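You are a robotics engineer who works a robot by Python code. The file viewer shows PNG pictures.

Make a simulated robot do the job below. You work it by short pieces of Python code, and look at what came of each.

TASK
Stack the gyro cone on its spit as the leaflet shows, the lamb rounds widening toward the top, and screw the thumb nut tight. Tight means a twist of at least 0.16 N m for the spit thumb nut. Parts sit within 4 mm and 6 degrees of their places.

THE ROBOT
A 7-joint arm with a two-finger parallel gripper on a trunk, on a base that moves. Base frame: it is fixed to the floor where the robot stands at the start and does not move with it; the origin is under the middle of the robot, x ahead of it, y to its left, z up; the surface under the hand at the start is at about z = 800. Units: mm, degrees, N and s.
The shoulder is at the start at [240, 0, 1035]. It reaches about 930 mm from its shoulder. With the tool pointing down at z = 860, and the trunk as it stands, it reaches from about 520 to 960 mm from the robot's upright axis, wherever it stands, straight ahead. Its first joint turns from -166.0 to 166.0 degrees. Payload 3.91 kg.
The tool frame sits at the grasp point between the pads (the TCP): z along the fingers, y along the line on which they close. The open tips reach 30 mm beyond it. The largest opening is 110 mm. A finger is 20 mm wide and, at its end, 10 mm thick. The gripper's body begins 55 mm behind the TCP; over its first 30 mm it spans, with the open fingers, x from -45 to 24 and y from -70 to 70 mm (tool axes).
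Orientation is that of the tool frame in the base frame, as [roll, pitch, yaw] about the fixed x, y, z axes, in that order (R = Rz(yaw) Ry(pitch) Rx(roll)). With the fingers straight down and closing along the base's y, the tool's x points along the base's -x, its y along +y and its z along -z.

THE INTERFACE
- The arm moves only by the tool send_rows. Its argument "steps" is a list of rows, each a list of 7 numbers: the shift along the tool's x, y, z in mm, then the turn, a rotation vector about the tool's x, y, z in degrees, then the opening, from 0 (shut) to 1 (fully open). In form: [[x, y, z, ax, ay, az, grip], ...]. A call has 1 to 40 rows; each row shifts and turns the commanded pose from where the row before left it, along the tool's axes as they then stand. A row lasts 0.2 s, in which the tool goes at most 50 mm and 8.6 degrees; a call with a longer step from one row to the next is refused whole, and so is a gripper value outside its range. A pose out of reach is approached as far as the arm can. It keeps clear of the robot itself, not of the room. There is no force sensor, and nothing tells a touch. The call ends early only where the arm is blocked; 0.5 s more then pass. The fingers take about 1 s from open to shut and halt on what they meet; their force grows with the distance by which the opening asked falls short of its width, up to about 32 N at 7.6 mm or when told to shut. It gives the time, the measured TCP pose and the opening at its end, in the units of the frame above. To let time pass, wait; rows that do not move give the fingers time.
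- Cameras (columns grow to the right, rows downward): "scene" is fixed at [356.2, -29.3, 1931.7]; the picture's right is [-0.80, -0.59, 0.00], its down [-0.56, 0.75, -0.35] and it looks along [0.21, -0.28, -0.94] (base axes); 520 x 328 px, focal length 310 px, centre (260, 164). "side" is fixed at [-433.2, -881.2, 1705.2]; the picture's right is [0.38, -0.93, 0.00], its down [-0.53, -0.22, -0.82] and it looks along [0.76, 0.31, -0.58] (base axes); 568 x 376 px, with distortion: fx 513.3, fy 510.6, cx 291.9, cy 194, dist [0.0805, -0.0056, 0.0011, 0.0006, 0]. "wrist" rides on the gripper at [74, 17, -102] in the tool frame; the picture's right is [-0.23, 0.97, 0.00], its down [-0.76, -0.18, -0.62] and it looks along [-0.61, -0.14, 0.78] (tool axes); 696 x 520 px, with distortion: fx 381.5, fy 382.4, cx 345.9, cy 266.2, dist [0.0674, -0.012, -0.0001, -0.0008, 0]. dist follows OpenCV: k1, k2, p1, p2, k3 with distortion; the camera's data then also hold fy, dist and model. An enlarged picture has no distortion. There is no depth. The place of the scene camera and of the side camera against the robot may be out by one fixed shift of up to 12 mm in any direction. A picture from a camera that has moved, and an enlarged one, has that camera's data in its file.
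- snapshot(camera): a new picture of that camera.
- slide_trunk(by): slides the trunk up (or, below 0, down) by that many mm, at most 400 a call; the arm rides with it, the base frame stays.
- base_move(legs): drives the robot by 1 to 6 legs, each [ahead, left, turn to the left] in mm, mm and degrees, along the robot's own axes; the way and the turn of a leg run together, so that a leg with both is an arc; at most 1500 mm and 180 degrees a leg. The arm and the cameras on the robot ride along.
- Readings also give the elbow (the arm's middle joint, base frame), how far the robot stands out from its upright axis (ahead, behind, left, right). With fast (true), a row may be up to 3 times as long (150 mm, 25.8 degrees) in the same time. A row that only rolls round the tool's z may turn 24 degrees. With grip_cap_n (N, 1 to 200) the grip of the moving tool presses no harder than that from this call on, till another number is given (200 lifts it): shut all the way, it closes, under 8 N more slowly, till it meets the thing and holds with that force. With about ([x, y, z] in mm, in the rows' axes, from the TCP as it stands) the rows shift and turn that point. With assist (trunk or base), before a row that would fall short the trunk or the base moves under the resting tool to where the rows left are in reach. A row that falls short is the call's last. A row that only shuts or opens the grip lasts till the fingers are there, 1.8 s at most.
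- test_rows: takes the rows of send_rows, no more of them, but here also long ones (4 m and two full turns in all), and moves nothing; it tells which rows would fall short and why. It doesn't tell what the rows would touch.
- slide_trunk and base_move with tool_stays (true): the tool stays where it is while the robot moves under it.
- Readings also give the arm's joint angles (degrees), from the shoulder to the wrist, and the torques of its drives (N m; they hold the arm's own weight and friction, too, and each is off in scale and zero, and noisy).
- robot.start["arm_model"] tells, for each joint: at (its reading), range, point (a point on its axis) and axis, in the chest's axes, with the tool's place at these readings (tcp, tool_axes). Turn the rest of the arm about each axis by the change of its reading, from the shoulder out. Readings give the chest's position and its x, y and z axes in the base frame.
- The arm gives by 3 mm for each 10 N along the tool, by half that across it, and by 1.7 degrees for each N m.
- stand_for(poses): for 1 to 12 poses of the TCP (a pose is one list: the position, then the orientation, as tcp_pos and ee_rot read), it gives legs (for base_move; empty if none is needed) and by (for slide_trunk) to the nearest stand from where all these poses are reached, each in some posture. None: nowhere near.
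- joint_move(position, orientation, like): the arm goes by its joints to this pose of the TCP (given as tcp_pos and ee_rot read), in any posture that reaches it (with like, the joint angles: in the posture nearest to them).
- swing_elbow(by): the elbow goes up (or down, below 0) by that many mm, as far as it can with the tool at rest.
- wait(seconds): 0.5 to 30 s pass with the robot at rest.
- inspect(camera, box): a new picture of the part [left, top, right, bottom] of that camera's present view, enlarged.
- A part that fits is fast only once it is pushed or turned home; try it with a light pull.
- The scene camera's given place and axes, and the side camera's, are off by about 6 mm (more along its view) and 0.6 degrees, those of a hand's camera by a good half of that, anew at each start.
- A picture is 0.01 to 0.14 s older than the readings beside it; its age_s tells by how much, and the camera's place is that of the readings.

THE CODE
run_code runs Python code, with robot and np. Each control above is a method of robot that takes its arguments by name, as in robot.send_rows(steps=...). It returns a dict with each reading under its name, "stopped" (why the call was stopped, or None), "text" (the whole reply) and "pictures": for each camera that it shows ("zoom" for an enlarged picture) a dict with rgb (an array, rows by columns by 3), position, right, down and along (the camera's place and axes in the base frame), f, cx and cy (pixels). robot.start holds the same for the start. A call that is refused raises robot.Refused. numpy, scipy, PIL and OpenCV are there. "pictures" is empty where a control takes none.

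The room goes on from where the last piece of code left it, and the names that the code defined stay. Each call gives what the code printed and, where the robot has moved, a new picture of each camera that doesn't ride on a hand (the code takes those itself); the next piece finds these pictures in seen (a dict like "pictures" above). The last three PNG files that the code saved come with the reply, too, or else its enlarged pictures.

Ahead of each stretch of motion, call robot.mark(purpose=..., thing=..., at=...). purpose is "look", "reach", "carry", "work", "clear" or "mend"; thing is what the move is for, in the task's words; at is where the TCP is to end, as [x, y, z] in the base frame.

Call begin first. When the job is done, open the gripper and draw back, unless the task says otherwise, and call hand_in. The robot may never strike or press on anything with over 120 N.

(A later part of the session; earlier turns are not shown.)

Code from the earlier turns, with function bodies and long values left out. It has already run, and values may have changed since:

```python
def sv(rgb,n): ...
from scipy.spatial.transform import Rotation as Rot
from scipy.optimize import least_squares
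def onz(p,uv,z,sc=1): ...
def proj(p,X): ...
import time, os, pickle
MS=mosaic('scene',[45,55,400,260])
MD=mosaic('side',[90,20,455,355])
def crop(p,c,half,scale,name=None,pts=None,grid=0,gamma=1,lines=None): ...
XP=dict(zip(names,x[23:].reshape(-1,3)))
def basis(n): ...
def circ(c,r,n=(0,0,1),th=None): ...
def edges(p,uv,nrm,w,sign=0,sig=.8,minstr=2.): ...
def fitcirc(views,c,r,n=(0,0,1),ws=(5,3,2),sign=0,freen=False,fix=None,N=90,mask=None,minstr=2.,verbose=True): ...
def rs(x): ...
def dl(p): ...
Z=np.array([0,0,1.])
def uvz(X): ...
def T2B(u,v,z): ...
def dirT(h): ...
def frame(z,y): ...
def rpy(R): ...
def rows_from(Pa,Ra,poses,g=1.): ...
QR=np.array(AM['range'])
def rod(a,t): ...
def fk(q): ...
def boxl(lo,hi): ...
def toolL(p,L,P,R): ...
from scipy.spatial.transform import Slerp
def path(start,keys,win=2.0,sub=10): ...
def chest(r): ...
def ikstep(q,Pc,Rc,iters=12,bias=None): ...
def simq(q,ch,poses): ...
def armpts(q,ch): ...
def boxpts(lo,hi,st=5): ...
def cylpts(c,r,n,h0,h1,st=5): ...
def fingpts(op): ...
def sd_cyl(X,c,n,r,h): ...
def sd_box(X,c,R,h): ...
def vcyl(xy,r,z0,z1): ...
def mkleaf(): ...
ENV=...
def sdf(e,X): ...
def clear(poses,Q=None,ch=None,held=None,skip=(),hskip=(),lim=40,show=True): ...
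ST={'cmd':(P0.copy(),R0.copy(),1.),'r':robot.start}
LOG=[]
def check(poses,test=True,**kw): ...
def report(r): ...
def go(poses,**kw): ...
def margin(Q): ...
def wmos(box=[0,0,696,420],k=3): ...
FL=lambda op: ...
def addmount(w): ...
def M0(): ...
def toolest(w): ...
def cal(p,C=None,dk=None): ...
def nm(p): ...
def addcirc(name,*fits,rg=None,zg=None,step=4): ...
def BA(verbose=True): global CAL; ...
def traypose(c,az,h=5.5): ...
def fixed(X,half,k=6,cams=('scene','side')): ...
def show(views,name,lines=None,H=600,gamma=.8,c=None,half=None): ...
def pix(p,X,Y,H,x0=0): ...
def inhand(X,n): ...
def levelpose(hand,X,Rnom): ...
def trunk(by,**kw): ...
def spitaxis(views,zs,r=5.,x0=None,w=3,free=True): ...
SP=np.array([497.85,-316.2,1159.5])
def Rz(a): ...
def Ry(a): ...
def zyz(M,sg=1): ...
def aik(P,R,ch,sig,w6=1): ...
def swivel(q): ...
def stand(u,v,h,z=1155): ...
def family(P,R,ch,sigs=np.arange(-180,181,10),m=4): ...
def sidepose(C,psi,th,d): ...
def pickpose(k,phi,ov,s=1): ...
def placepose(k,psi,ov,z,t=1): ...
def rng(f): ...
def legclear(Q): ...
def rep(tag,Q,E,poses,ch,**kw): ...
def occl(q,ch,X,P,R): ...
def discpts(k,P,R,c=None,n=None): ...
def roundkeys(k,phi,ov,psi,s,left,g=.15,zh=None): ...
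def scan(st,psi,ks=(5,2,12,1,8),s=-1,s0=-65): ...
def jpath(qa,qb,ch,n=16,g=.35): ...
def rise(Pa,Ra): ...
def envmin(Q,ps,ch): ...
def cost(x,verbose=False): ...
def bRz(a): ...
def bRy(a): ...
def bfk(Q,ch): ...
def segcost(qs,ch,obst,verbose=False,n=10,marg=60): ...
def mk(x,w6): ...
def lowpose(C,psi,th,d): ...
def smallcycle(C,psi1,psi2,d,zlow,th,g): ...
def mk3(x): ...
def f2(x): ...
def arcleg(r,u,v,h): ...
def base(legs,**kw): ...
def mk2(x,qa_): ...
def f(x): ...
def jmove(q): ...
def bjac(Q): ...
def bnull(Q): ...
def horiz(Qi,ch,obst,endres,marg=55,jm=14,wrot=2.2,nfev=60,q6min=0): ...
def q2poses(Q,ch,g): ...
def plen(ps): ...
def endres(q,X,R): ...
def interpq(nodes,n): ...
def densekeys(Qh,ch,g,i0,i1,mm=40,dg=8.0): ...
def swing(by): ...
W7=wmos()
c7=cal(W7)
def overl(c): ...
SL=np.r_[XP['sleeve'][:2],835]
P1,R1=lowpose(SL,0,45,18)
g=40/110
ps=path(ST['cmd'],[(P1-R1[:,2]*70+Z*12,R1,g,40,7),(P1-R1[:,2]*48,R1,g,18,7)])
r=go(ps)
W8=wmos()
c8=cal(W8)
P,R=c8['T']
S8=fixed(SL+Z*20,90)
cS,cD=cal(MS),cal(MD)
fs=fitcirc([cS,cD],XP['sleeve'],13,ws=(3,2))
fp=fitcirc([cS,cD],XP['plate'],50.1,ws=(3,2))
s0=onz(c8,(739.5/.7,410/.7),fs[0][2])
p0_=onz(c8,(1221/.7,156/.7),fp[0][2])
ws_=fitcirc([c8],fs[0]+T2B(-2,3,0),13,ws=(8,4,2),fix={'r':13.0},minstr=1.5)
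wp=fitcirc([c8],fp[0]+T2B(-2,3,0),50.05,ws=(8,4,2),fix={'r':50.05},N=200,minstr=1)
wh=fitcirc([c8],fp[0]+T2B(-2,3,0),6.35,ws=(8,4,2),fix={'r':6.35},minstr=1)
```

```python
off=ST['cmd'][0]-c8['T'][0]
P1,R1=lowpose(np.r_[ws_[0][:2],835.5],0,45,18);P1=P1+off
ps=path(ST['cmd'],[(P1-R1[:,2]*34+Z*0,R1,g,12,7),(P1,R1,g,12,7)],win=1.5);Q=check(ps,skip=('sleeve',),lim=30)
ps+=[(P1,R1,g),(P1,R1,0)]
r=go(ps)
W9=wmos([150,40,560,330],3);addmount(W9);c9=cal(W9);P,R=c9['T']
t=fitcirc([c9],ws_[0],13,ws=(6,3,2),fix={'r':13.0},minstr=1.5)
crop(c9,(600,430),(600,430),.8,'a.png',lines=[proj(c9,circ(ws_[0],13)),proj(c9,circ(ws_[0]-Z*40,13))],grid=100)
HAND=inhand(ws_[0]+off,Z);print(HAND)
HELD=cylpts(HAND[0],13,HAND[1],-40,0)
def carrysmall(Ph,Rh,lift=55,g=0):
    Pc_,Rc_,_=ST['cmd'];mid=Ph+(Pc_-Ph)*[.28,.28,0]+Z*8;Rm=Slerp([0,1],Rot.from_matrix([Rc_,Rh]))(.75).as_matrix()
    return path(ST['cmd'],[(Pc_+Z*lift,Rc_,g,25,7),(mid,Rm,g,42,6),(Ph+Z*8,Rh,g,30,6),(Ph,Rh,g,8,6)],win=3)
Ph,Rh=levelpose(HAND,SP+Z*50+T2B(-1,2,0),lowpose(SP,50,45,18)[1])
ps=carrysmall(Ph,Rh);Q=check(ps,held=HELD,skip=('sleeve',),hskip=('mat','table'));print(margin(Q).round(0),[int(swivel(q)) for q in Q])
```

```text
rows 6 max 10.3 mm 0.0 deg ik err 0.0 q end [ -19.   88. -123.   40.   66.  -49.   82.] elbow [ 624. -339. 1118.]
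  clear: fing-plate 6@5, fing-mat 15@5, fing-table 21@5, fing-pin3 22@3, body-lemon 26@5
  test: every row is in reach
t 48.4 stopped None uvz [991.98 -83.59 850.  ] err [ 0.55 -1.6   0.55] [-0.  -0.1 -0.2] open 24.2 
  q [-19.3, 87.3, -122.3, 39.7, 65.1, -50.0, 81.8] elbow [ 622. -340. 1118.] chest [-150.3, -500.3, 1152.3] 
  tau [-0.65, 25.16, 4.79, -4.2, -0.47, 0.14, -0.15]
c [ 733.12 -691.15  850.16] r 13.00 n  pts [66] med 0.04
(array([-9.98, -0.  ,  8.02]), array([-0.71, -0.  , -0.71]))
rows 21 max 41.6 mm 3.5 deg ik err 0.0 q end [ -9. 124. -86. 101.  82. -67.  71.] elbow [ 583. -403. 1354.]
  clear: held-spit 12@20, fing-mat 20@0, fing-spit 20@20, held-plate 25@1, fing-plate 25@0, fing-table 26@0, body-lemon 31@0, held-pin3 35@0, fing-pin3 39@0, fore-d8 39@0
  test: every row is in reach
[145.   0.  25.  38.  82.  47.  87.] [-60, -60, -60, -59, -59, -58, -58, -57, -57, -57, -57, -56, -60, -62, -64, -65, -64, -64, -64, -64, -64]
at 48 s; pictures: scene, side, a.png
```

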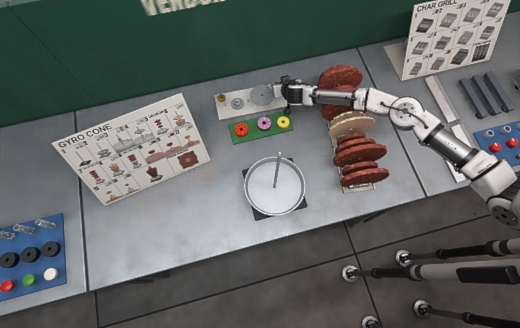

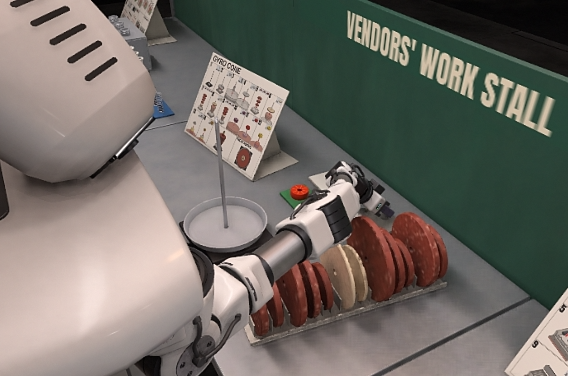

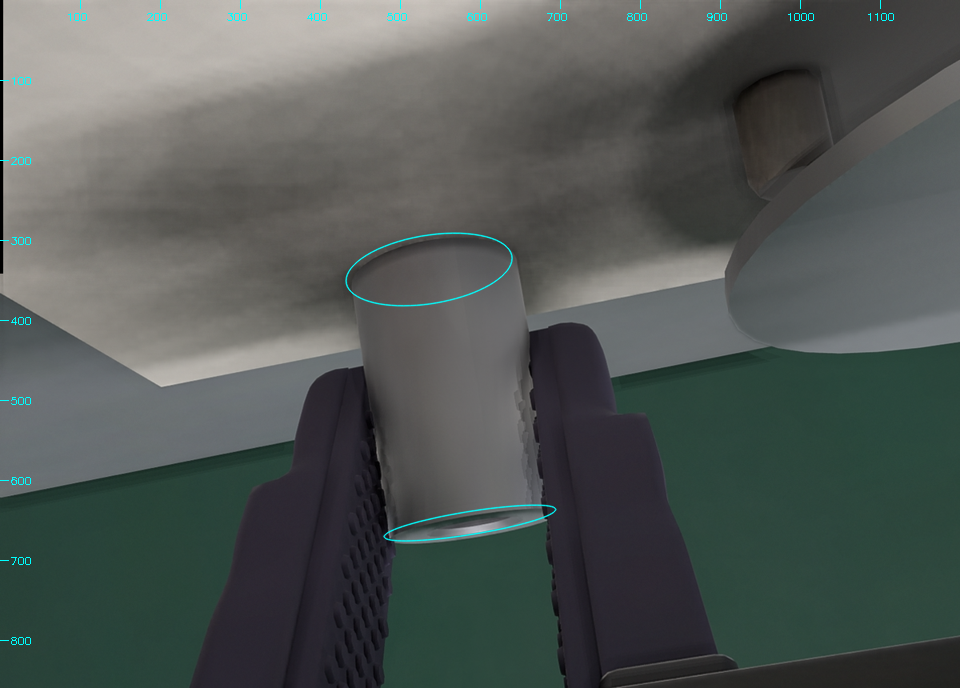

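```python
robot.mark(purpose='carry',thing='spacer sleeve',at=(Ph-Z*338).round(0).tolist())
r=go(ps);print(swivel(r['joint angles']))
W10=wmos([150,0,560,330],3);addmount(W10);c10=cal(W10);P,R=c10['T']
Xs=ST['cmd'][0]+ST['cmd'][1]@HAND[0];Xr=P+R@HAND[0];print(uvz(P-ST['cmd'][0]))
crop(c10,(600,490),(600,490),.9,'a.png',lines=[proj(c10,circ(Xr,13)),proj(c10,circ(Xr-Z*40,13)),proj(c10,circ(SP,2.9)),proj(c10,circ(SP-Z*14,5))],grid=100)
vs=fixed(SP+Z*30,45);show(vs,'b.png',[circ(Xs,13),circ(SP,2.9)],c=SP+Z*30,half=45,H=560)
```

```text
t 52.9 stopped None uvz [ 577.07   55.31 1208.8 ] err [-0.1  -0.42  0.68] [-0.15  0.13  0.  ] open 23.8 
  q [-12.1, 108.3, -74.8, 101.6, 70.1, -82.3, 66.8] elbow [ 619. -380. 1277.] chest [-151.4, -500.0, 1153.9] 
  tau [-0.22, 16.37, 9.44, -3.23, -0.98, 0.37, -0.06]
-84.62955887942219
[ 0.19 -0.26  0.5 ]
at 53 s; pictures: scene, side, a.png, b.png
```

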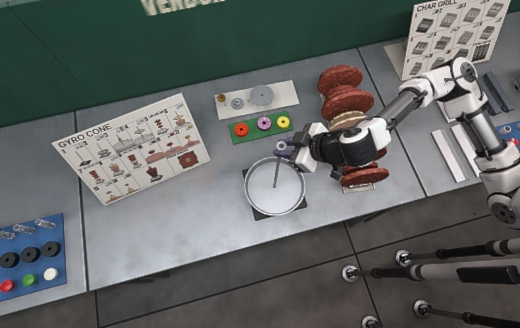

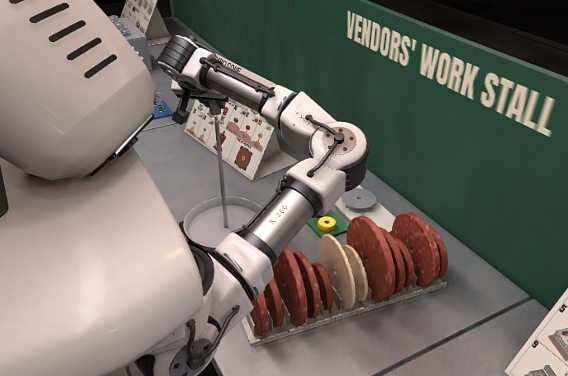

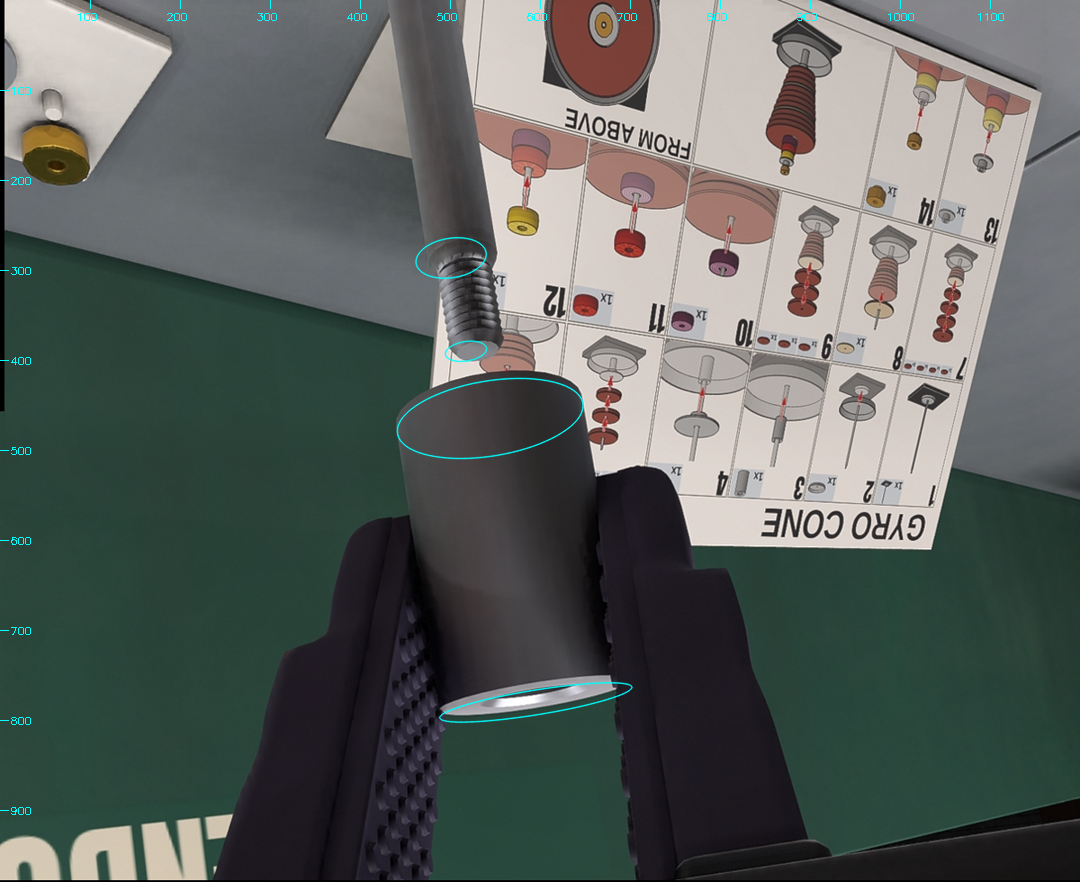

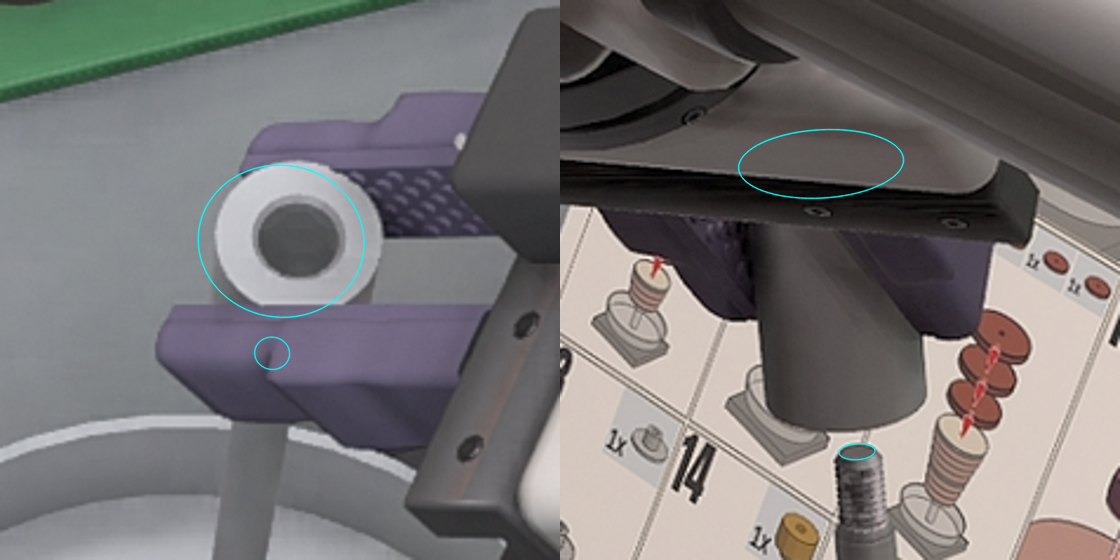

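```python
def fitparts(items,c,n=Z,freen=True,ws=(6,4,2),verbose=True,minstr=1.5,prior=None):
    """rigid body of revolution. items: (view,'circ',radius,height,which[,sign]) which in all/near/far/func ; (view,'side',radius,h0,h1)"""
    c=np.array(c,float);n=np.array(n,float)/np.linalg.norm(n)
    def pts(it,c,n,par):
        p=it[0]
        if it[1]=='circ':
            a=p['position']-c;a=a-n*(a@n);a/=np.linalg.norm(a);b=np.cross(n,a);return c+n*it[3]+it[2]*(np.outer(np.cos(par),a)+np.outer(np.sin(par),b))
        a=p['position']-c;a=a-n*(a@n);L=np.linalg.norm(a);a/=L;b=np.cross(n,a);s=it[2]/L
        return c+np.outer(par[:,0],n)+it[2]*(s*a+np.outer(par[:,1],b)*np.sqrt(1-s*s))
    for w in ws:
        data=[]
        for it in items:
            p=it[0]
            if it[1]=='circ':
                lo,hi={'all':(0,360),'near':(-80,80),'far':(100,260)}[it[4]] if isinstance(it[4],str) else it[4]
                par=np.radians(np.linspace(lo,hi,max(12,int((hi-lo)/360*min(160,30+it[2]*4))),endpoint=False));uv=proj(p,pts(it,c,n,par));t=proj(p,pts(it,c,n,par+.01))-uv;cen=proj(p,c+n*it[3])
            else:
                h=np.linspace(it[3],it[4],12);par=np.c_[np.r_[h,h],np.r_[h*0+1,h*0-1]];uv=proj(p,pts(it,c,n,par));t=proj(p,pts(it,c,n,par+[.1,0]))-uv;cen=proj(p,c+np.outer(par[:,0],n))
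            t/=np.linalg.norm(t,axis=1)[:,None];nr=np.c_[t[:,1],-t[:,0]];nr*=np.sign(((uv-cen)*nr).sum(1))[:,None]
            sc=max(1,p['f']/((c-p['position'])@p['along'])/2.5)
            off,ok,_=edges(p,uv,nr,w*sc**.7,it[5] if len(it)>5 else 0,minstr=minstr);data.append((it,par[ok],(uv+off[:,None]*nr)[ok],nr[ok]))
        a,b,_=basis(n);c0,n0=c.copy(),n.copy()
        def un(x): m=n0+(a*x[3]+b*x[4])*.01*freen;return x[:3],m/np.linalg.norm(m)
        def rs(x):
            cc,m=un(x);o=[np.sum((proj(it[0],pts(it,cc,m,par))-e)*nr,1) for it,par,e,nr in data if len(par)]+[(cc-c0)*.03,x[3:]*.02]
            if prior: o.append(np.atleast_1d(prior(cc,m)))
            return np.concatenate(o)
        s=least_squares(rs,np.r_[c,0,0],loss='cauchy',f_scale=.5);c,n=un(s.x)
    if verbose: print('c',c,'-spit uv',uvz(c-SP),'tilt uv deg',np.degrees(uvz(n)[:2]),'pts',[len(d[1]) for d in data],'med %.2f'%np.median(np.abs(s.fun)))
    return c,n
c0=onz(vs[0],proj(vs[0],Xs)[0]+np.array([17,-4])*vs[0]['f']/((Xs-vs[0]['position'])@vs[0]['along'])*90/560,Xs[2]-1)
cs,ns=fitparts([(vs[0],'circ',13,0,'all',-1),(vs[0],'circ',7.4,0,'all',1),(vs[1],'circ',13,-40,'near'),(vs[1],'side',13,-38,-24)],c0)
cw,nw=fitparts([(c10,'circ',13,0,(-60,60)),(c10,'circ',13,0,(120,240)),(c10,'circ',13,-40,'near'),(c10,'side',13,-38,-26)],Xr-Z)
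tw,_=fitparts([(c10,'side',5,-40,-17),(c10,'circ',2.9,0,'far')],SP+T2B(-1,1,.3),freen=False)
print('wrist: bottom - tip',uvz(cw-nw*40-tw),' fixed: ',uvz(cs-ns*40-SP))
show(vs+[c10],'b.png',[circ(cs,13,ns),circ(cs-ns*40,13,ns)],c=SP+Z*25,half=40,H=450)
```

```text
c [ 496.31 -315.96 1210.  ] -spit uv [-1.36 -0.77 50.5 ] tilt uv deg [-0.07  0.23] pts [73, 56, 36, 20] med 0.17
c [ 498.09 -314.34 1209.  ] -spit uv [-0.97  1.6  49.5 ] tilt uv deg [0.14 0.16] pts [25, 27, 36, 24] med 0.06
c [ 499.57 -314.46 1158.89] -spit uv [ 0.25  2.43 -0.61] tilt uv deg [0. 0.] pts [24, 17] med 0.10
wrist: bottom - tip [-1.33 -0.95 10.1 ]  fixed:  [-1.31 -0.93 10.5 ]
at 53 s; pictures: b.png
```

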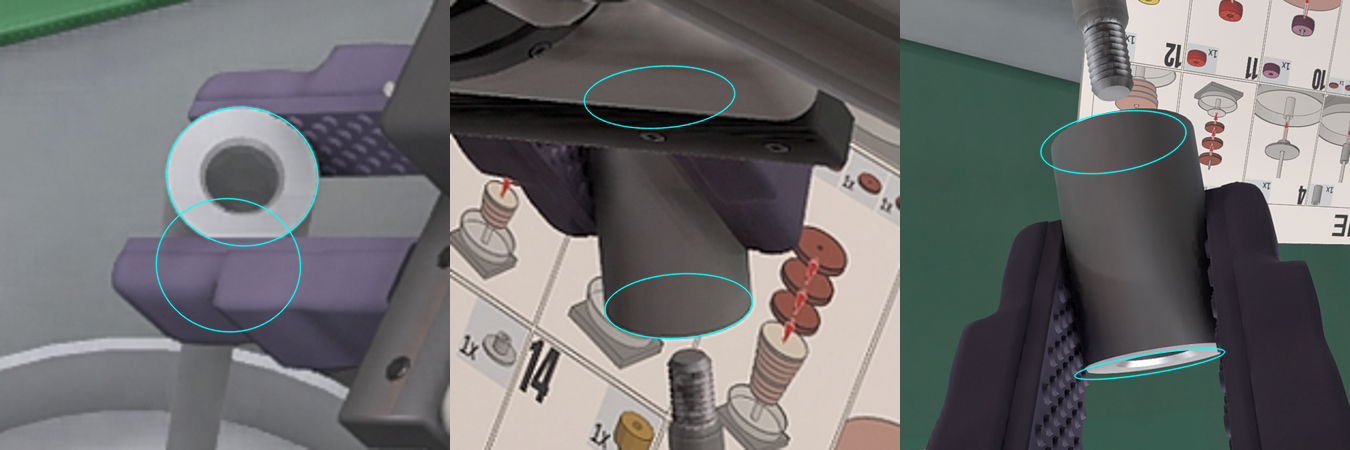

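```python
def ik2(q,Pc,Rc,par,nsub=2):
    m,k,frac,pw=par;mm=m*(1-frac)+frac*m*(QR[:,1]-QR[:,0])/210
    q,e=ikstep(q,Pc,Rc)
    for _ in range(nsub):
        lo=np.maximum(0,mm-(q-QR[:,0]));hi=np.maximum(0,mm-(QR[:,1]-q));gr=((lo/mm)**pw-(hi/mm)**pw)*mm
        if not gr.any(): break
        n=bnull(q[None])[0];st=n*(n@gr)*k;st*=min(1,6/max(np.abs(st).max(),1e-9));q,e=ikstep(q+st,Pc,Rc)
    return q,e
def simq2(q,ch,poses,par):
    Q=[];E=[]
    for ps in list(poses)+[poses[-1]]*2:
        q,e=ik2(q,ch[1].T@(ps[0]-ch[0]),ch[1].T@ps[1],par);Q.append(q);E.append(e)
    Q[-3]=Q[-1];return np.array(Q[:-2]),np.array(E[:-2])
def resid(par,logs):
    o=[]
    for a,ps,b in logs:
        Q,E=simq2(np.array(a['joint angles']),chest(a),ps,par);d=swivel(Q[-1])-swivel(np.array(b['joint angles']));o.append((d+180)%360-180)
    return np.array(o)
print('plain',resid((10,0,0,1),LOG).round(1))
t0=time.time()
for frac in(0,1):
  for m,k in((15,.5),(20,.2),(20,.6),(25,.1),(25,.3),(30,.1)):
    print(frac,m,k,resid((m,k,frac,1),LOG).round(1))
print(time.time()-t0)
```

```text
plain [20.6  0.1  0.3  0.1 -0.7  1.  -0.2 -1.2  1.6  0.7  2.3  1.1 20.1]
0 15 0.5 [ 6.7  0.1  0.3  0.1 -0.   1.  -0.2 -1.2  2.6  2.9  2.   1.1  1.3]
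0 20 0.2 [ 7.9  0.1  0.3  0.1  3.6  3.6  0.6 -0.9  2.6  6.4  1.2  1.1  1.1]
0 20 0.6 [ 1.   0.1  0.3  0.1  6.4  5.4  1.7 -0.5  4.3 13.  -0.6  1.1 -5.7]
0 25 0.1 [ 9.1  0.1  0.3  0.1  4.1  5.8  2.   1.1  2.6  7.  -0.4  0.1  5.4]
0 25 0.3 [ 1.3  0.1  0.3  0.1  8.2  9.5  4.5  3.8  4.3 16.4 -2.1 -0.3 -9.1]
0 30 0.1 [ 5.7  0.1  0.3  0.1  4.4  7.3  4.4  4.3  3.2 10.8 -4.  -3.2  0.2]
1 15 0.5 [ 5.1  0.1  0.3  0.1 -0.7  1.  -0.2 -1.2  2.3  5.3  2.1  1.1  3.2]
1 20 0.2 [ 6.1  0.1  0.3  0.1  1.7  2.3 -0.1 -1.2  2.3  8.5 -3.5 -3.   3. ]
1 20 0.6 [-1.8  0.1  0.3  0.1  3.8  3.4  0.2 -1.2  3.6 17.  -5.6 -3.7 -3.1]
1 25 0.1 [ 7.   0.1  0.3  0.1  1.8  4.4  1.  -0.1  2.4  8.7 -6.4 -6.6  5.5]
1 25 0.3 [ -1.7   0.1   0.3   0.1   4.9   6.6   2.7   1.4   3.3  20.5 -12.  -10.6  -6.6]
1 30 0.1 [  3.2  -0.1   0.3   0.1   1.2   4.7   2.9   2.4   0.5  13.4 -11.3 -11.3   0.1]
12.239803791046143
at 53 s; pictures: none, as the robot has not moved
```

```python
for par in((15,1.5,0,1),(14,1.5,0,1),(15,3,0,1),(16,1,0,1)): print(par,resid(par,LOG).round(1))
PAR=(15,1.5,0,1)
def simq(q,ch,poses): return simq2(np.array(q,float),ch,poses,PAR)
ENV.pop('sleeve');ENV['tray']=vcyl(SP,110,828,832);ENV['trayrim']=None;ENV.pop('trayrim')
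Pc_,Rc_,_=ST['cmd'];d=T2B(1.3,.9,0);dz=1210-40-831.6
ps=path(ST['cmd'],[(Pc_+d-Z*4,Rc_,0,3,5),(Pc_+d-Z*48,Rc_,0,9,5),(Pc_+d-Z*(dz-15),Rc_,0,28,5),(Pc_+d-Z*dz,Rc_,0,7,5)],win=1.5);Q=check(ps,lim=90,skip=('spit','table','spitbase'));print([int(swivel(q)) for q in Q])
```

```text
(15, 1.5, 0, 1) [ 1.7  0.1  0.3  0.1  0.2  1.  -0.2 -1.2  4.4  4.7  1.5  1.1  0.5]
(14, 1.5, 0, 1) [ 2.8  0.1  0.3  0.1 -0.7  1.  -0.2 -1.2  3.7  2.2  2.1  1.1  1.9]
(15, 3, 0, 1) [ 1.2  0.1  0.3  0.1  0.4  1.  -0.2 -1.2  6.5  5.3  0.8  1.1  0.4]
(16, 1, 0, 1) [ 1.9  0.1  0.3  0.1  1.4  1.7 -0.2 -1.2  4.   6.4  1.3  1.1 -0.6]
rows 20 max 27.7 mm 0.0 deg ik err 0.0 q end [ -13.   83. -106.  105.   33.  -67.   86.] elbow [ 633. -372. 1103.]
  clear: fing-tray 9@19, fore-d3 34@19, fore-d1 48@19, body-tray 51@19, upper-d3 80@19, fore-d4 80@19, fore-d2 85@19
  test: every row is in reach
[-84, -84, -84, -84, -84, -84, -84, -84, -84, -84, -84, -84, -84, -84, -85, -85, -85, -85, -85, -85]
at 53 s; pictures: scene, side
```

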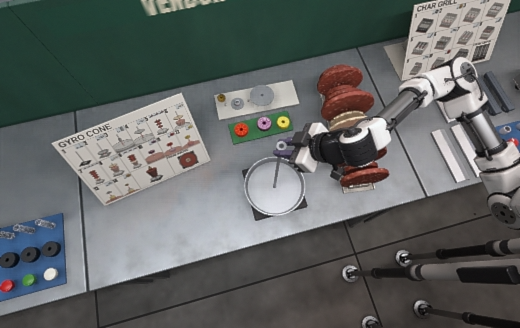

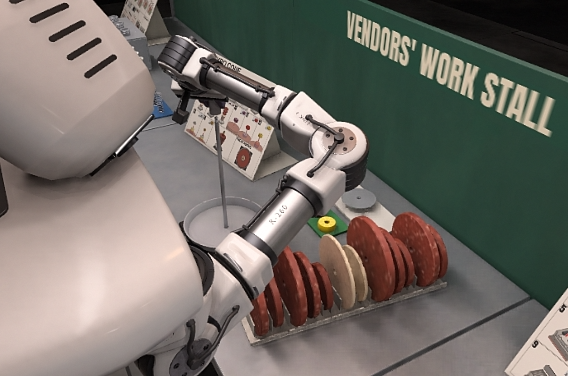

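```python
PAR=(14.5,1.5,0,1)
ps=path(ST['cmd'],[(Pc_+d-Z*4,Rc_,0,3,5),(Pc_+d-Z*56,Rc_,0,9,5)],win=1.5);r=go(ps)
vs=fixed(SP-Z*20,45)
cs2,ns2=fitparts([(vs[0],'circ',13,0,'all',-1),(vs[1],'circ',13,-40,'near'),(vs[1],'side',13,-38,-24)],cs+d-Z*56)
show(vs,'a.png',[circ(cs2,13,ns2),circ(cs2-ns2*40,13,ns2),circ(SP,2.9)],c=SP-Z*18,half=40,H=500)
```

```text
t 55.0 stopped None uvz [ 577.98   55.78 1152.8 ] err [-0.49 -0.86  0.68] [-0.15  0.13  0.  ] open 23.8 
  q [-11.3, 104.9, -80.0, 105.6, 65.1, -79.2, 70.9] elbow [ 625. -384. 1257.] chest [-149.3, -500.9, 1155.3] 
  tau [-0.14, 16.54, 10.04, -2.57, -1.0, 0.28, -0.01]
c [ 498.08 -316.03 1153.37] -spit uv [ 0.08  0.28 -6.13] tilt uv deg [-0.9   0.29] pts [73, 36, 19] med 0.10
at 55 s; pictures: scene, side, a.png
```

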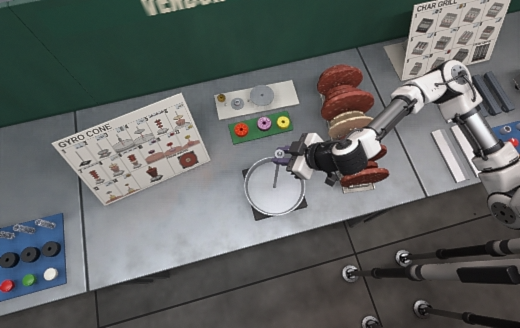

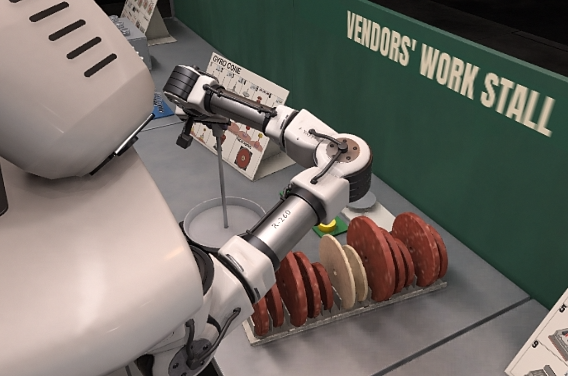

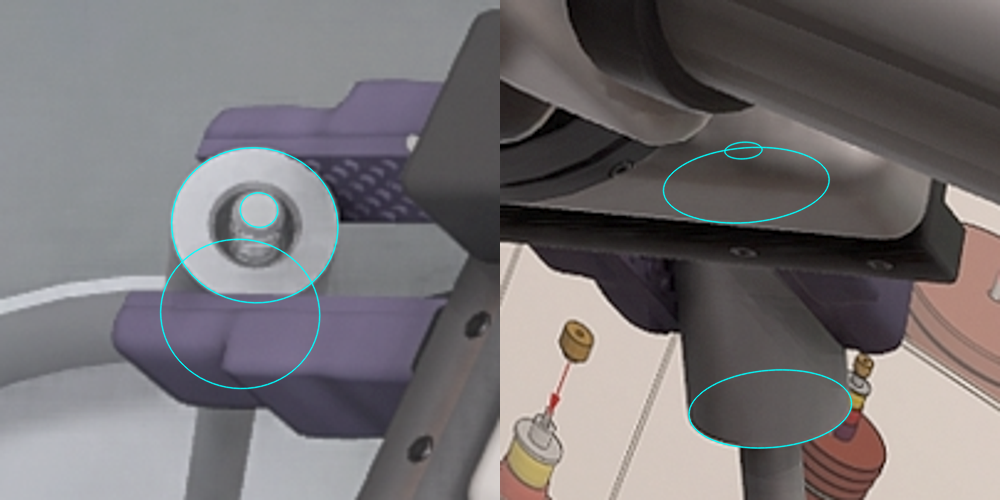

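```python
Pc_,Rc_,_=ST['cmd']
ps=path(ST['cmd'],[(Pc_-Z*264,Rc_,0,30,5),(Pc_-Z*280.3,Rc_,0,7,5)],win=2);r=go(ps)
Xs=np.r_[SP[:2],872];vs=fixed(Xs-Z*15,45);W11=wmos([150,0,560,330],3);addmount(W11);c11=cal(W11)
cs3,_=fitparts([(vs[0],'circ',13,0,'all',-1)],Xs,freen=False,prior=lambda c,n:(c[:2]-SP[:2])*3)
show(vs,'a.png',[circ(cs3,13),circ(cs3-Z*40,13)],c=Xs-Z*15,half=45,H=500);sv(W11['rgb'],'b.png')
```

```text
t 58.1 stopped None uvz [578.36  56.59 872.4 ] err [-0.11 -0.04  0.58] [-0.08  0.06 -0.  ] open 23.8 
  q [-13.2, 83.7, -105.4, 106.0, 33.3, -67.4, 85.8] elbow [ 635. -371. 1102.] chest [-149.5, -500.2, 1152.9] 
  tau [0.44, 16.49, 9.16, 0.81, -0.74, -0.15, 0.06]
c [ 499.05 -316.16  870.35] -spit uv [   0.92    0.78 -289.15] tilt uv deg [0. 0.] pts [73] med 0.19
at 58 s; pictures: scene, side, a.png, b.png
```

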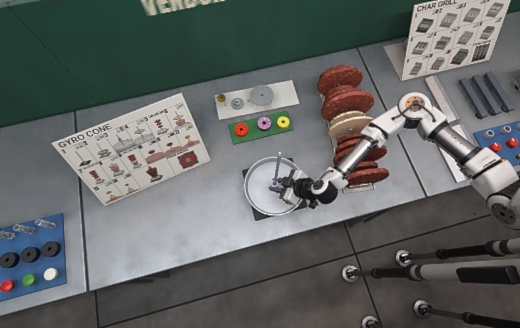

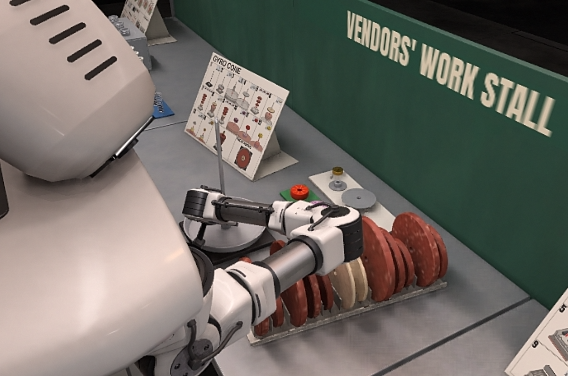

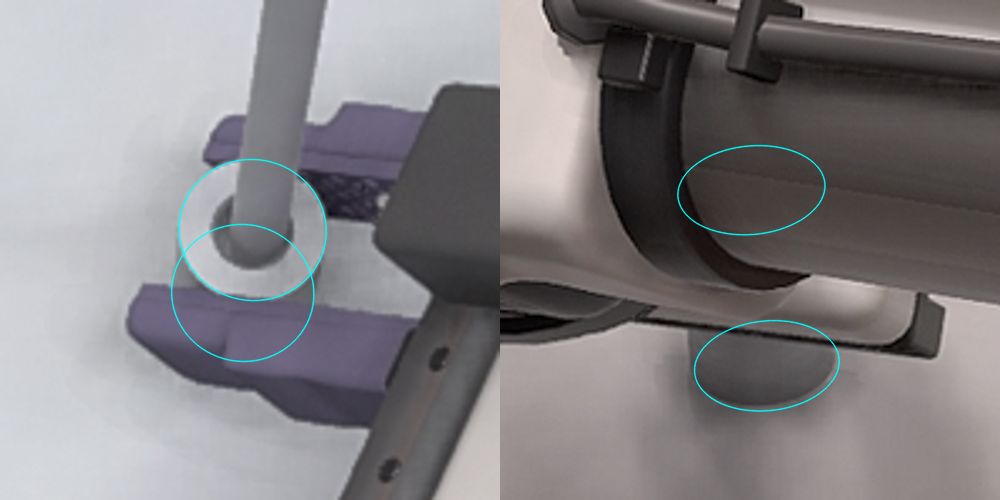

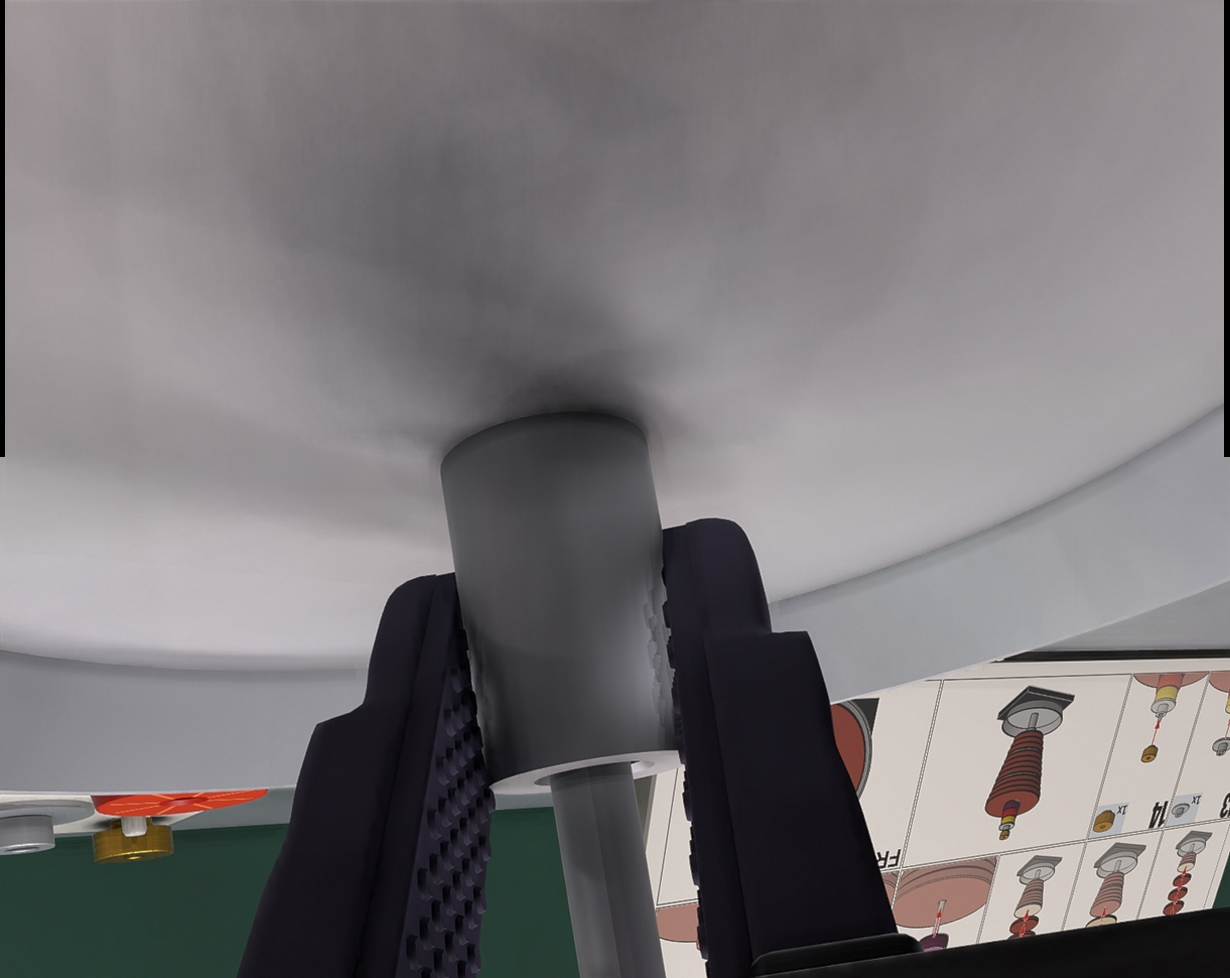

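```python
ENV['sleeve']=vcyl(SP,13,831,872);ENV['tray']=vcyl(SP,110,828,853)
DOFF=T2B(-1.9,3.0,.8)   # robot readings minus fixed-camera frame, far side of the table
PL=np.array([767.0,-604.3,828.9]);P1,R1=lowpose(PL,25,45,20)
Pc_,Rc_,_=ST['cmd'];Rm=Slerp([0,1],Rot.from_matrix([Rc_,R1]))
keys=[(Pc_-Rc_[:,2]*55,Rc_,42/110,22,7),(T2B(575,-45,1010),Rm(.15).as_matrix(),.55,42,7),(T2B(760,-60,1000),Rm(.7).as_matrix(),1,45,7),(P1-R1[:,2]*75+Z*8,R1,1,42,7),(P1-R1[:,2]*50,R1,1,18,7)]
ps=[(Pc_,Rc_,40/110)]+path((Pc_,Rc_,40/110),keys,win=2.5)
Q=check(ps+[(P1,R1,1)],skip=('tray','spitbase','table'),lim=45);print([int(swivel(q)) for q in Q])
```

```text
rows 21 max 50.0 mm 3.2 deg ik err 0.0 q end [-19.  78. -98.  38.  54. -42.  53.] elbow [ 617. -338. 1076.]
  clear: fing-plate 0@20, fing-sleeve 5@0, fing-mat 9@20, body-spit 12@0, fing-pin3 13@20, fing-spit 13@0, fing-pin2 14@20, body-lemon 18@20, fing-washerf 22@20, fore-d6 27@20, fore-d3 28@20, fing-washer 29@20, body-onion 32@20, fing-platehub 32@20, upper-d3 38@20, fore-d8 39@20, body-plate 40@20, body-matg 40@20, fing-onion 43@20
  test: every row is in reach
[-85, -85, -85, -85, -85, -85, -84, -84, -84, -84, -84, -84, -84, -84, -84, -85, -85, -85, -85, -85, -86]
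at 58 s; pictures: scene, side
```

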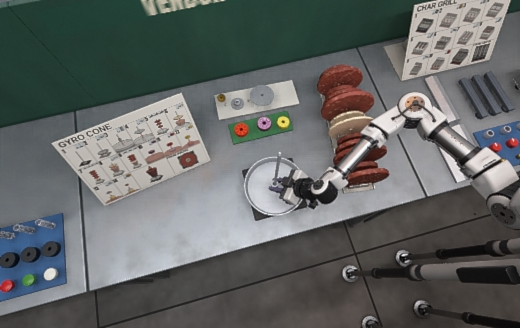

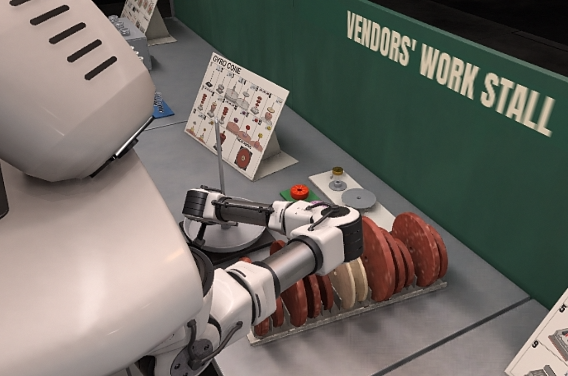

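```python
sh=np.array([.7,1.4,-.4])+DOFF
for k in list(ENV):
    if k in('plate','platehub','washer','washerf','nut','onion','tomato','lemon','pin1','pin2','pin3','mat','matg'): e=list(ENV[k]);e[1]=e[1]+sh+(Z*3 if k in('mat','matg') else 0);ENV[k]=tuple(e)
robot.mark(purpose='clear',thing='spacer sleeve',at=keys[0][0].round(0).tolist())
check(ps,skip=('tray','spitbase','table'),lim=30,test=False)
r=go(ps[:1])
robot.mark(purpose='reach',thing='bottom plate',at=P1.round(0).tolist())
r=go(ps[1:])
W12=wmos();addmount(W12);c12=cal(W12)
wp=fitcirc([c12],PL+Z*1.5,50.05,ws=(8,4,2),fix={'r':50.05},N=200,minstr=1);wh=fitcirc([c12],wp[0],6.35,ws=(6,4,2),fix={'r':6.35},minstr=1)
crop(c12,(1028,623),(1028,623),.7,'a.png',lines=[proj(c12,circ(wp[0],50.05)),proj(c12,circ(wh[0],6.35))]+toolL(c12,FL(110),P1,R1),grid=200);print(uvz(c12['T'][0]-ST['cmd'][0]))
```

```text
rows 20 max 43.0 mm 3.2 deg ik err 0.0 q end [ -10.   82. -100.   59.   48.  -50.   63.] elbow [ 641. -392. 1099.]
  clear: fing-sleeve 5@0, body-spit 12@0, fing-spit 13@0, fing-plate 25@19
t 58.8 stopped None uvz [578.61  56.91 871.2 ] err [ 0.14  0.28 -0.62] [-0.08  0.06 -0.  ] open 39.8 
  q [-13.2, 83.6, -105.5, 105.9, 33.1, -67.4, 85.8] elbow [ 636. -374. 1101.] chest [-149.5, -500.3, 1152.8] 
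  tau [-0.17, 16.61, 9.31, 0.79, -0.67, -0.03, -0.09]
t 63.2 stopped None uvz [931.   -15.06 878.1 ] err [-0.58 -0.38 -0.3 ] [-0.15  0.15  0.13] open 109.8 
  q [-9.8, 82.6, -100.0, 58.4, 48.9, -49.5, 62.6] elbow [ 638. -391. 1100.] chest [-149.4, -500.2, 1153.2] 
  tau [-0.02, 23.03, 7.6, -0.12, -0.6, 0.25, 0.02]
c [ 766.8  -604.03  830.53] r 50.05 n  pts [196] med 0.18
c [ 765.9  -603.72  830.89] r 6.35 n  pts [88] med 0.06
[-0.53 -0.79 -0.42]
at 63 s; pictures: scene, side, a.png
```

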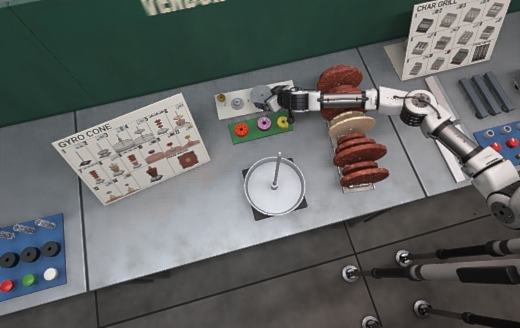

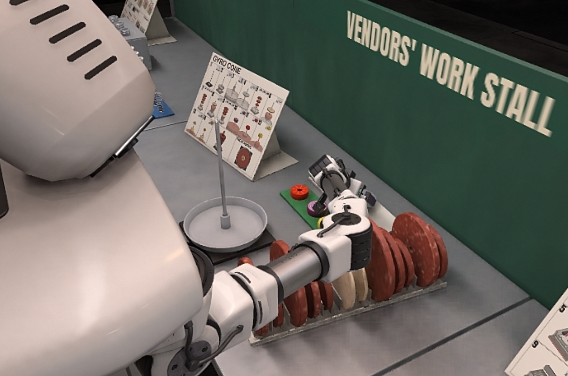

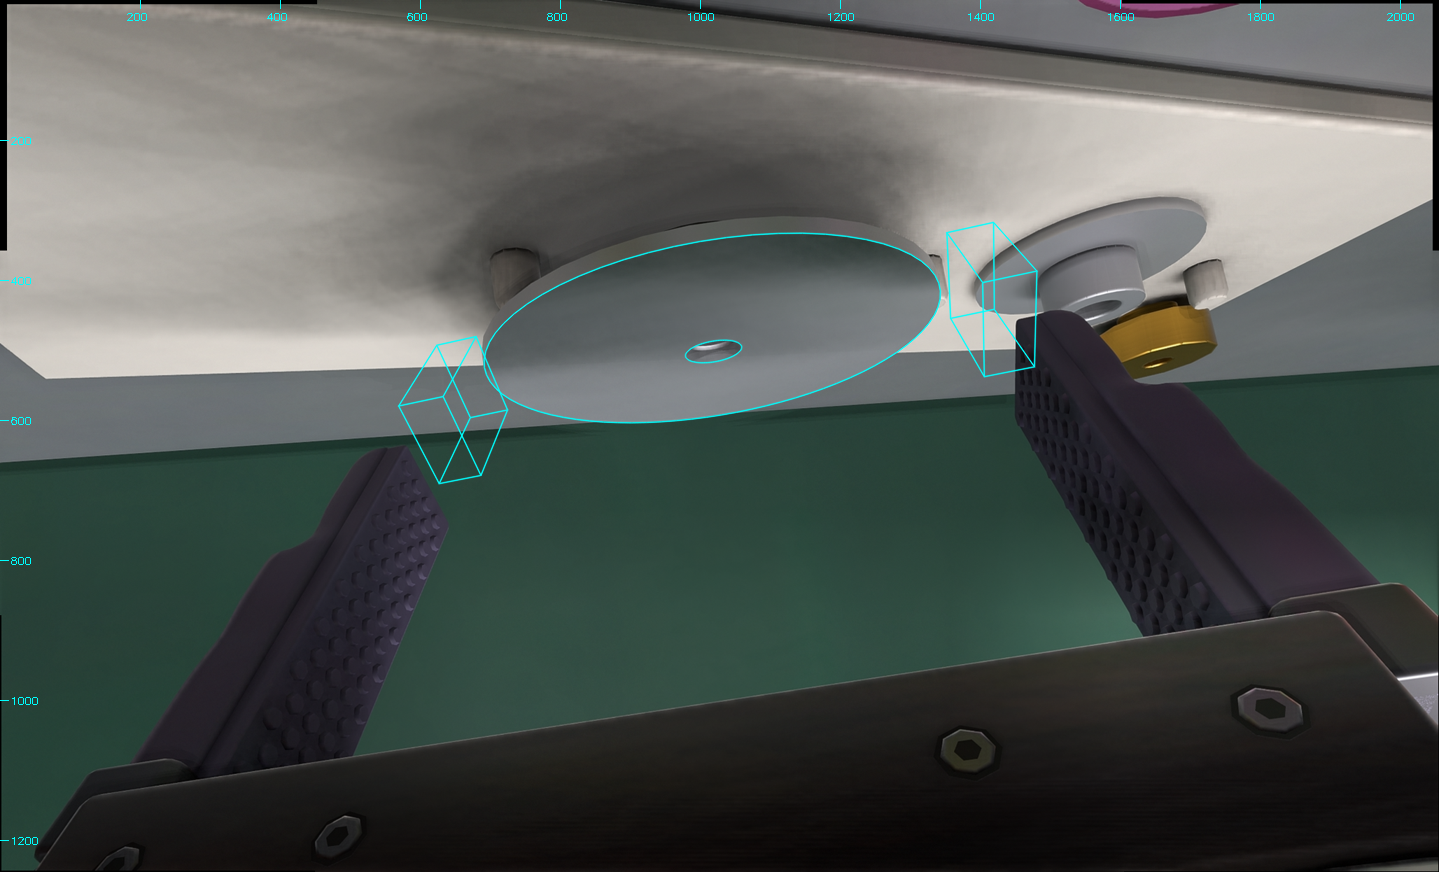

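```python
off=T2B(.5,.7,.3)
PL=np.array([766.8,-604.0,829.0]);P1,R1=lowpose(PL,25,45,20);P1=P1+off
ps=path(ST['cmd'],[(P1,R1,1,12,7)],win=1.5)+[(P1,R1,1),(P1,R1,0)]
r=go(ps)
HAND=inhand(PL+off+Z*1.5,Z)
W13=wmos([60,60,640,330],3);addmount(W13);c13=cal(W13)
cw,nw=fitparts([(c13,'circ',50.05,0,(-60,60)),(c13,'circ',50.05,0,(120,240)),(c13,'circ',6.35,0,'all')],PL+Z*1.5)
h,w=c13['rgb'].shape[:2];crop(c13,(w//2,h//2),(w//2,h//2),.7,'a.png',lines=[proj(c13,circ(cw,50.05,nw))])
HELD=np.vstack([cylpts(HAND[0],50,HAND[1],-3,0),cylpts(HAND[0],30,HAND[1],-3,0),cylpts(HAND[0],18,HAND[1],-21,0)])
ENV.pop('plate');ENV.pop('platehub')
Ph,Rh=levelpose(HAND,SP+Z*31+T2B(.2,2.8,0),lowpose(SP,50,45,18)[1])
ps=carrysmall(Ph,Rh);Q=check(ps,held=HELD,hskip=('mat','table'),lim=30);print(margin(Q).round(0),[int(swivel(q)) for q in Q])
```

```text
t 65.8 stopped None uvz [962.08  -0.61 843.2 ] err [-1.7  -1.69 -0.24] [-0.02  0.21  0.07] open 98.1 
  q [-19.0, 78.2, -97.4, 38.2, 53.4, -42.0, 52.3] elbow [ 614. -341. 1076.] chest [-149.4, -500.3, 1153.3] 
  tau [-0.06, 24.22, 5.73, -0.5, -0.39, 0.42, -0.06]
c [ 766.44 -604.03  830.8 ] -spit uv [ 389.48  -57.38 -328.7 ] tilt uv deg [0.1  0.03] pts [52, 53, 53] med 0.11
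rows 20 max 41.6 mm 1.9 deg ik err 0.0 q end [-12. 109. -76. 102.  71. -81.  68.] elbow [ 619. -385. 1281.]
  clear: fing-mat 10@0, held-pin3 14@0, held-pin2 14@0, held-spit 14@19, fing-spit 15@19, fing-table 20@0, fing-pin3 22@0, body-lemon 23@0, fore-d6 30@0
  test: every row is in reach
[145.  14.  50.  36.  92.  34. 104.] [-86, -86, -86, -86, -86, -85, -85, -85, -85, -84, -84, -84, -83, -83, -83, -83, -82, -82, -82, -82]
at 66 s; pictures: scene, side, a.png
```

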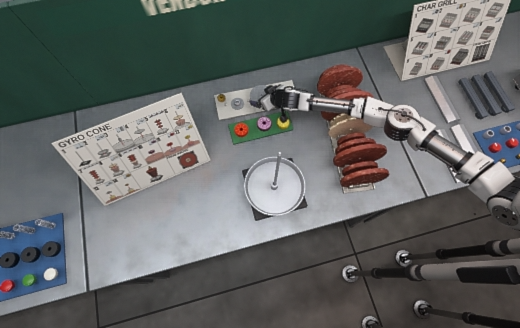

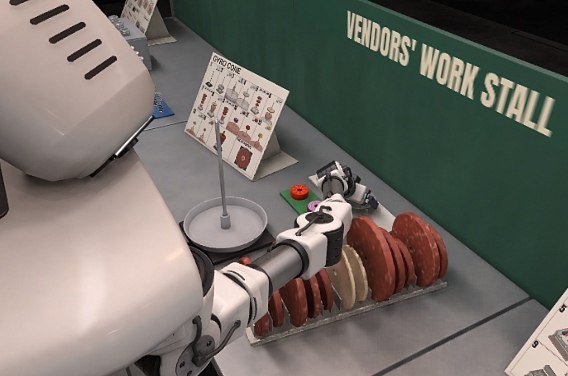

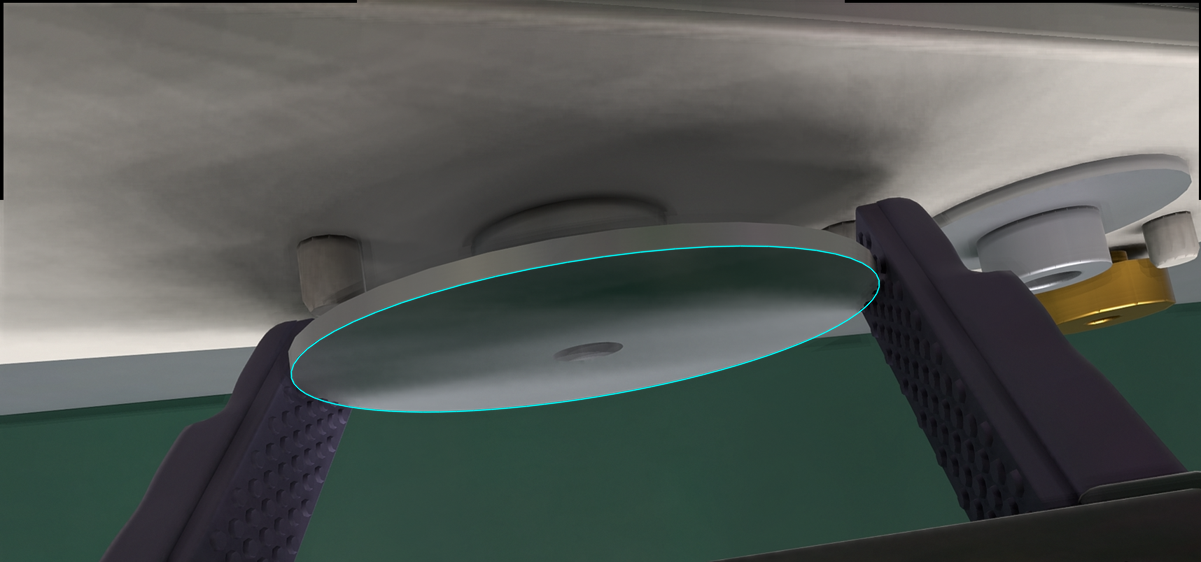

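```python
robot.mark(purpose='carry',thing='bottom plate',at=(Ph-Z*297).round(0).tolist())
r=go(ps)
W14=wmos([60,0,640,330],3);addmount(W14);c14=cal(W14);P,R=c14['T']
Xs=ST['cmd'][0]+ST['cmd'][1]@HAND[0];Xr=P+R@HAND[0];vs=fixed(SP+Z*25,60)
cw,nw=fitparts([(c14,'circ',50.05,0,(-60,60)),(c14,'circ',50.05,0,(120,240)),(c14,'circ',6.35,0,'all')],Xr)
tw,_=fitparts([(c14,'side',5,-45,-17)],SP+T2B(.2,2.4,-.6),freen=False)
cs,ns=fitparts([(vs[0],'circ',6.35,0,'all'),(vs[0],'circ',50.1,0,'all'),(vs[1],'circ',50.1,0,'all')],SP+Z*31,ws=(6,4,2,1.5))
print('wrist',uvz(cw-tw))
show(vs,'b.png',[circ(cs,50.1,ns),circ(cs,6.35,ns),circ(cs-ns*21,18,ns)],c=SP+Z*25,half=60,H=560)
h,w=c14['rgb'].shape[:2];crop(c14,(w//2,h//2),(w//2,h//2),.7,'a.png',lines=[proj(c14,circ(cw,50.05,nw)),proj(c14,circ(cw-nw*21,18,nw)),proj(c14,circ(tw-Z*20,5))])
```

```text
t 70.1 stopped None uvz [ 576.85   54.62 1202.5 ] err [-0.61 -0.83 -0.64] [-0.37  0.03 -0.11] open 98.1 
  q [-12.0, 107.9, -75.3, 102.2, 69.5, -82.2, 67.3] elbow [ 623. -383. 1272.] chest [-149.7, -500.4, 1154.7] 
  tau [-0.14, 16.92, 9.91, -3.07, -1.25, 0.54, 0.01]
c [ 500.29 -314.66 1190.61] -spit uv [ 0.95  2.73 31.11] tilt uv deg [-0.06  0.17] pts [53, 53, 55] med 0.09
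c [ 498.95 -314.58 1158.9 ] -spit uv [-0.15  1.95 -0.6 ] tilt uv deg [0. 0.] pts [23] med 0.04
c [ 499.28 -316.31 1190.61] -spit uv [ 1.19  0.8  31.11] tilt uv deg [-0.1   0.36] pts [55, 98, 107] med 0.12
wrist [ 1.1   0.77 31.71]
at 70 s; pictures: scene, side, b.png, a.png
```

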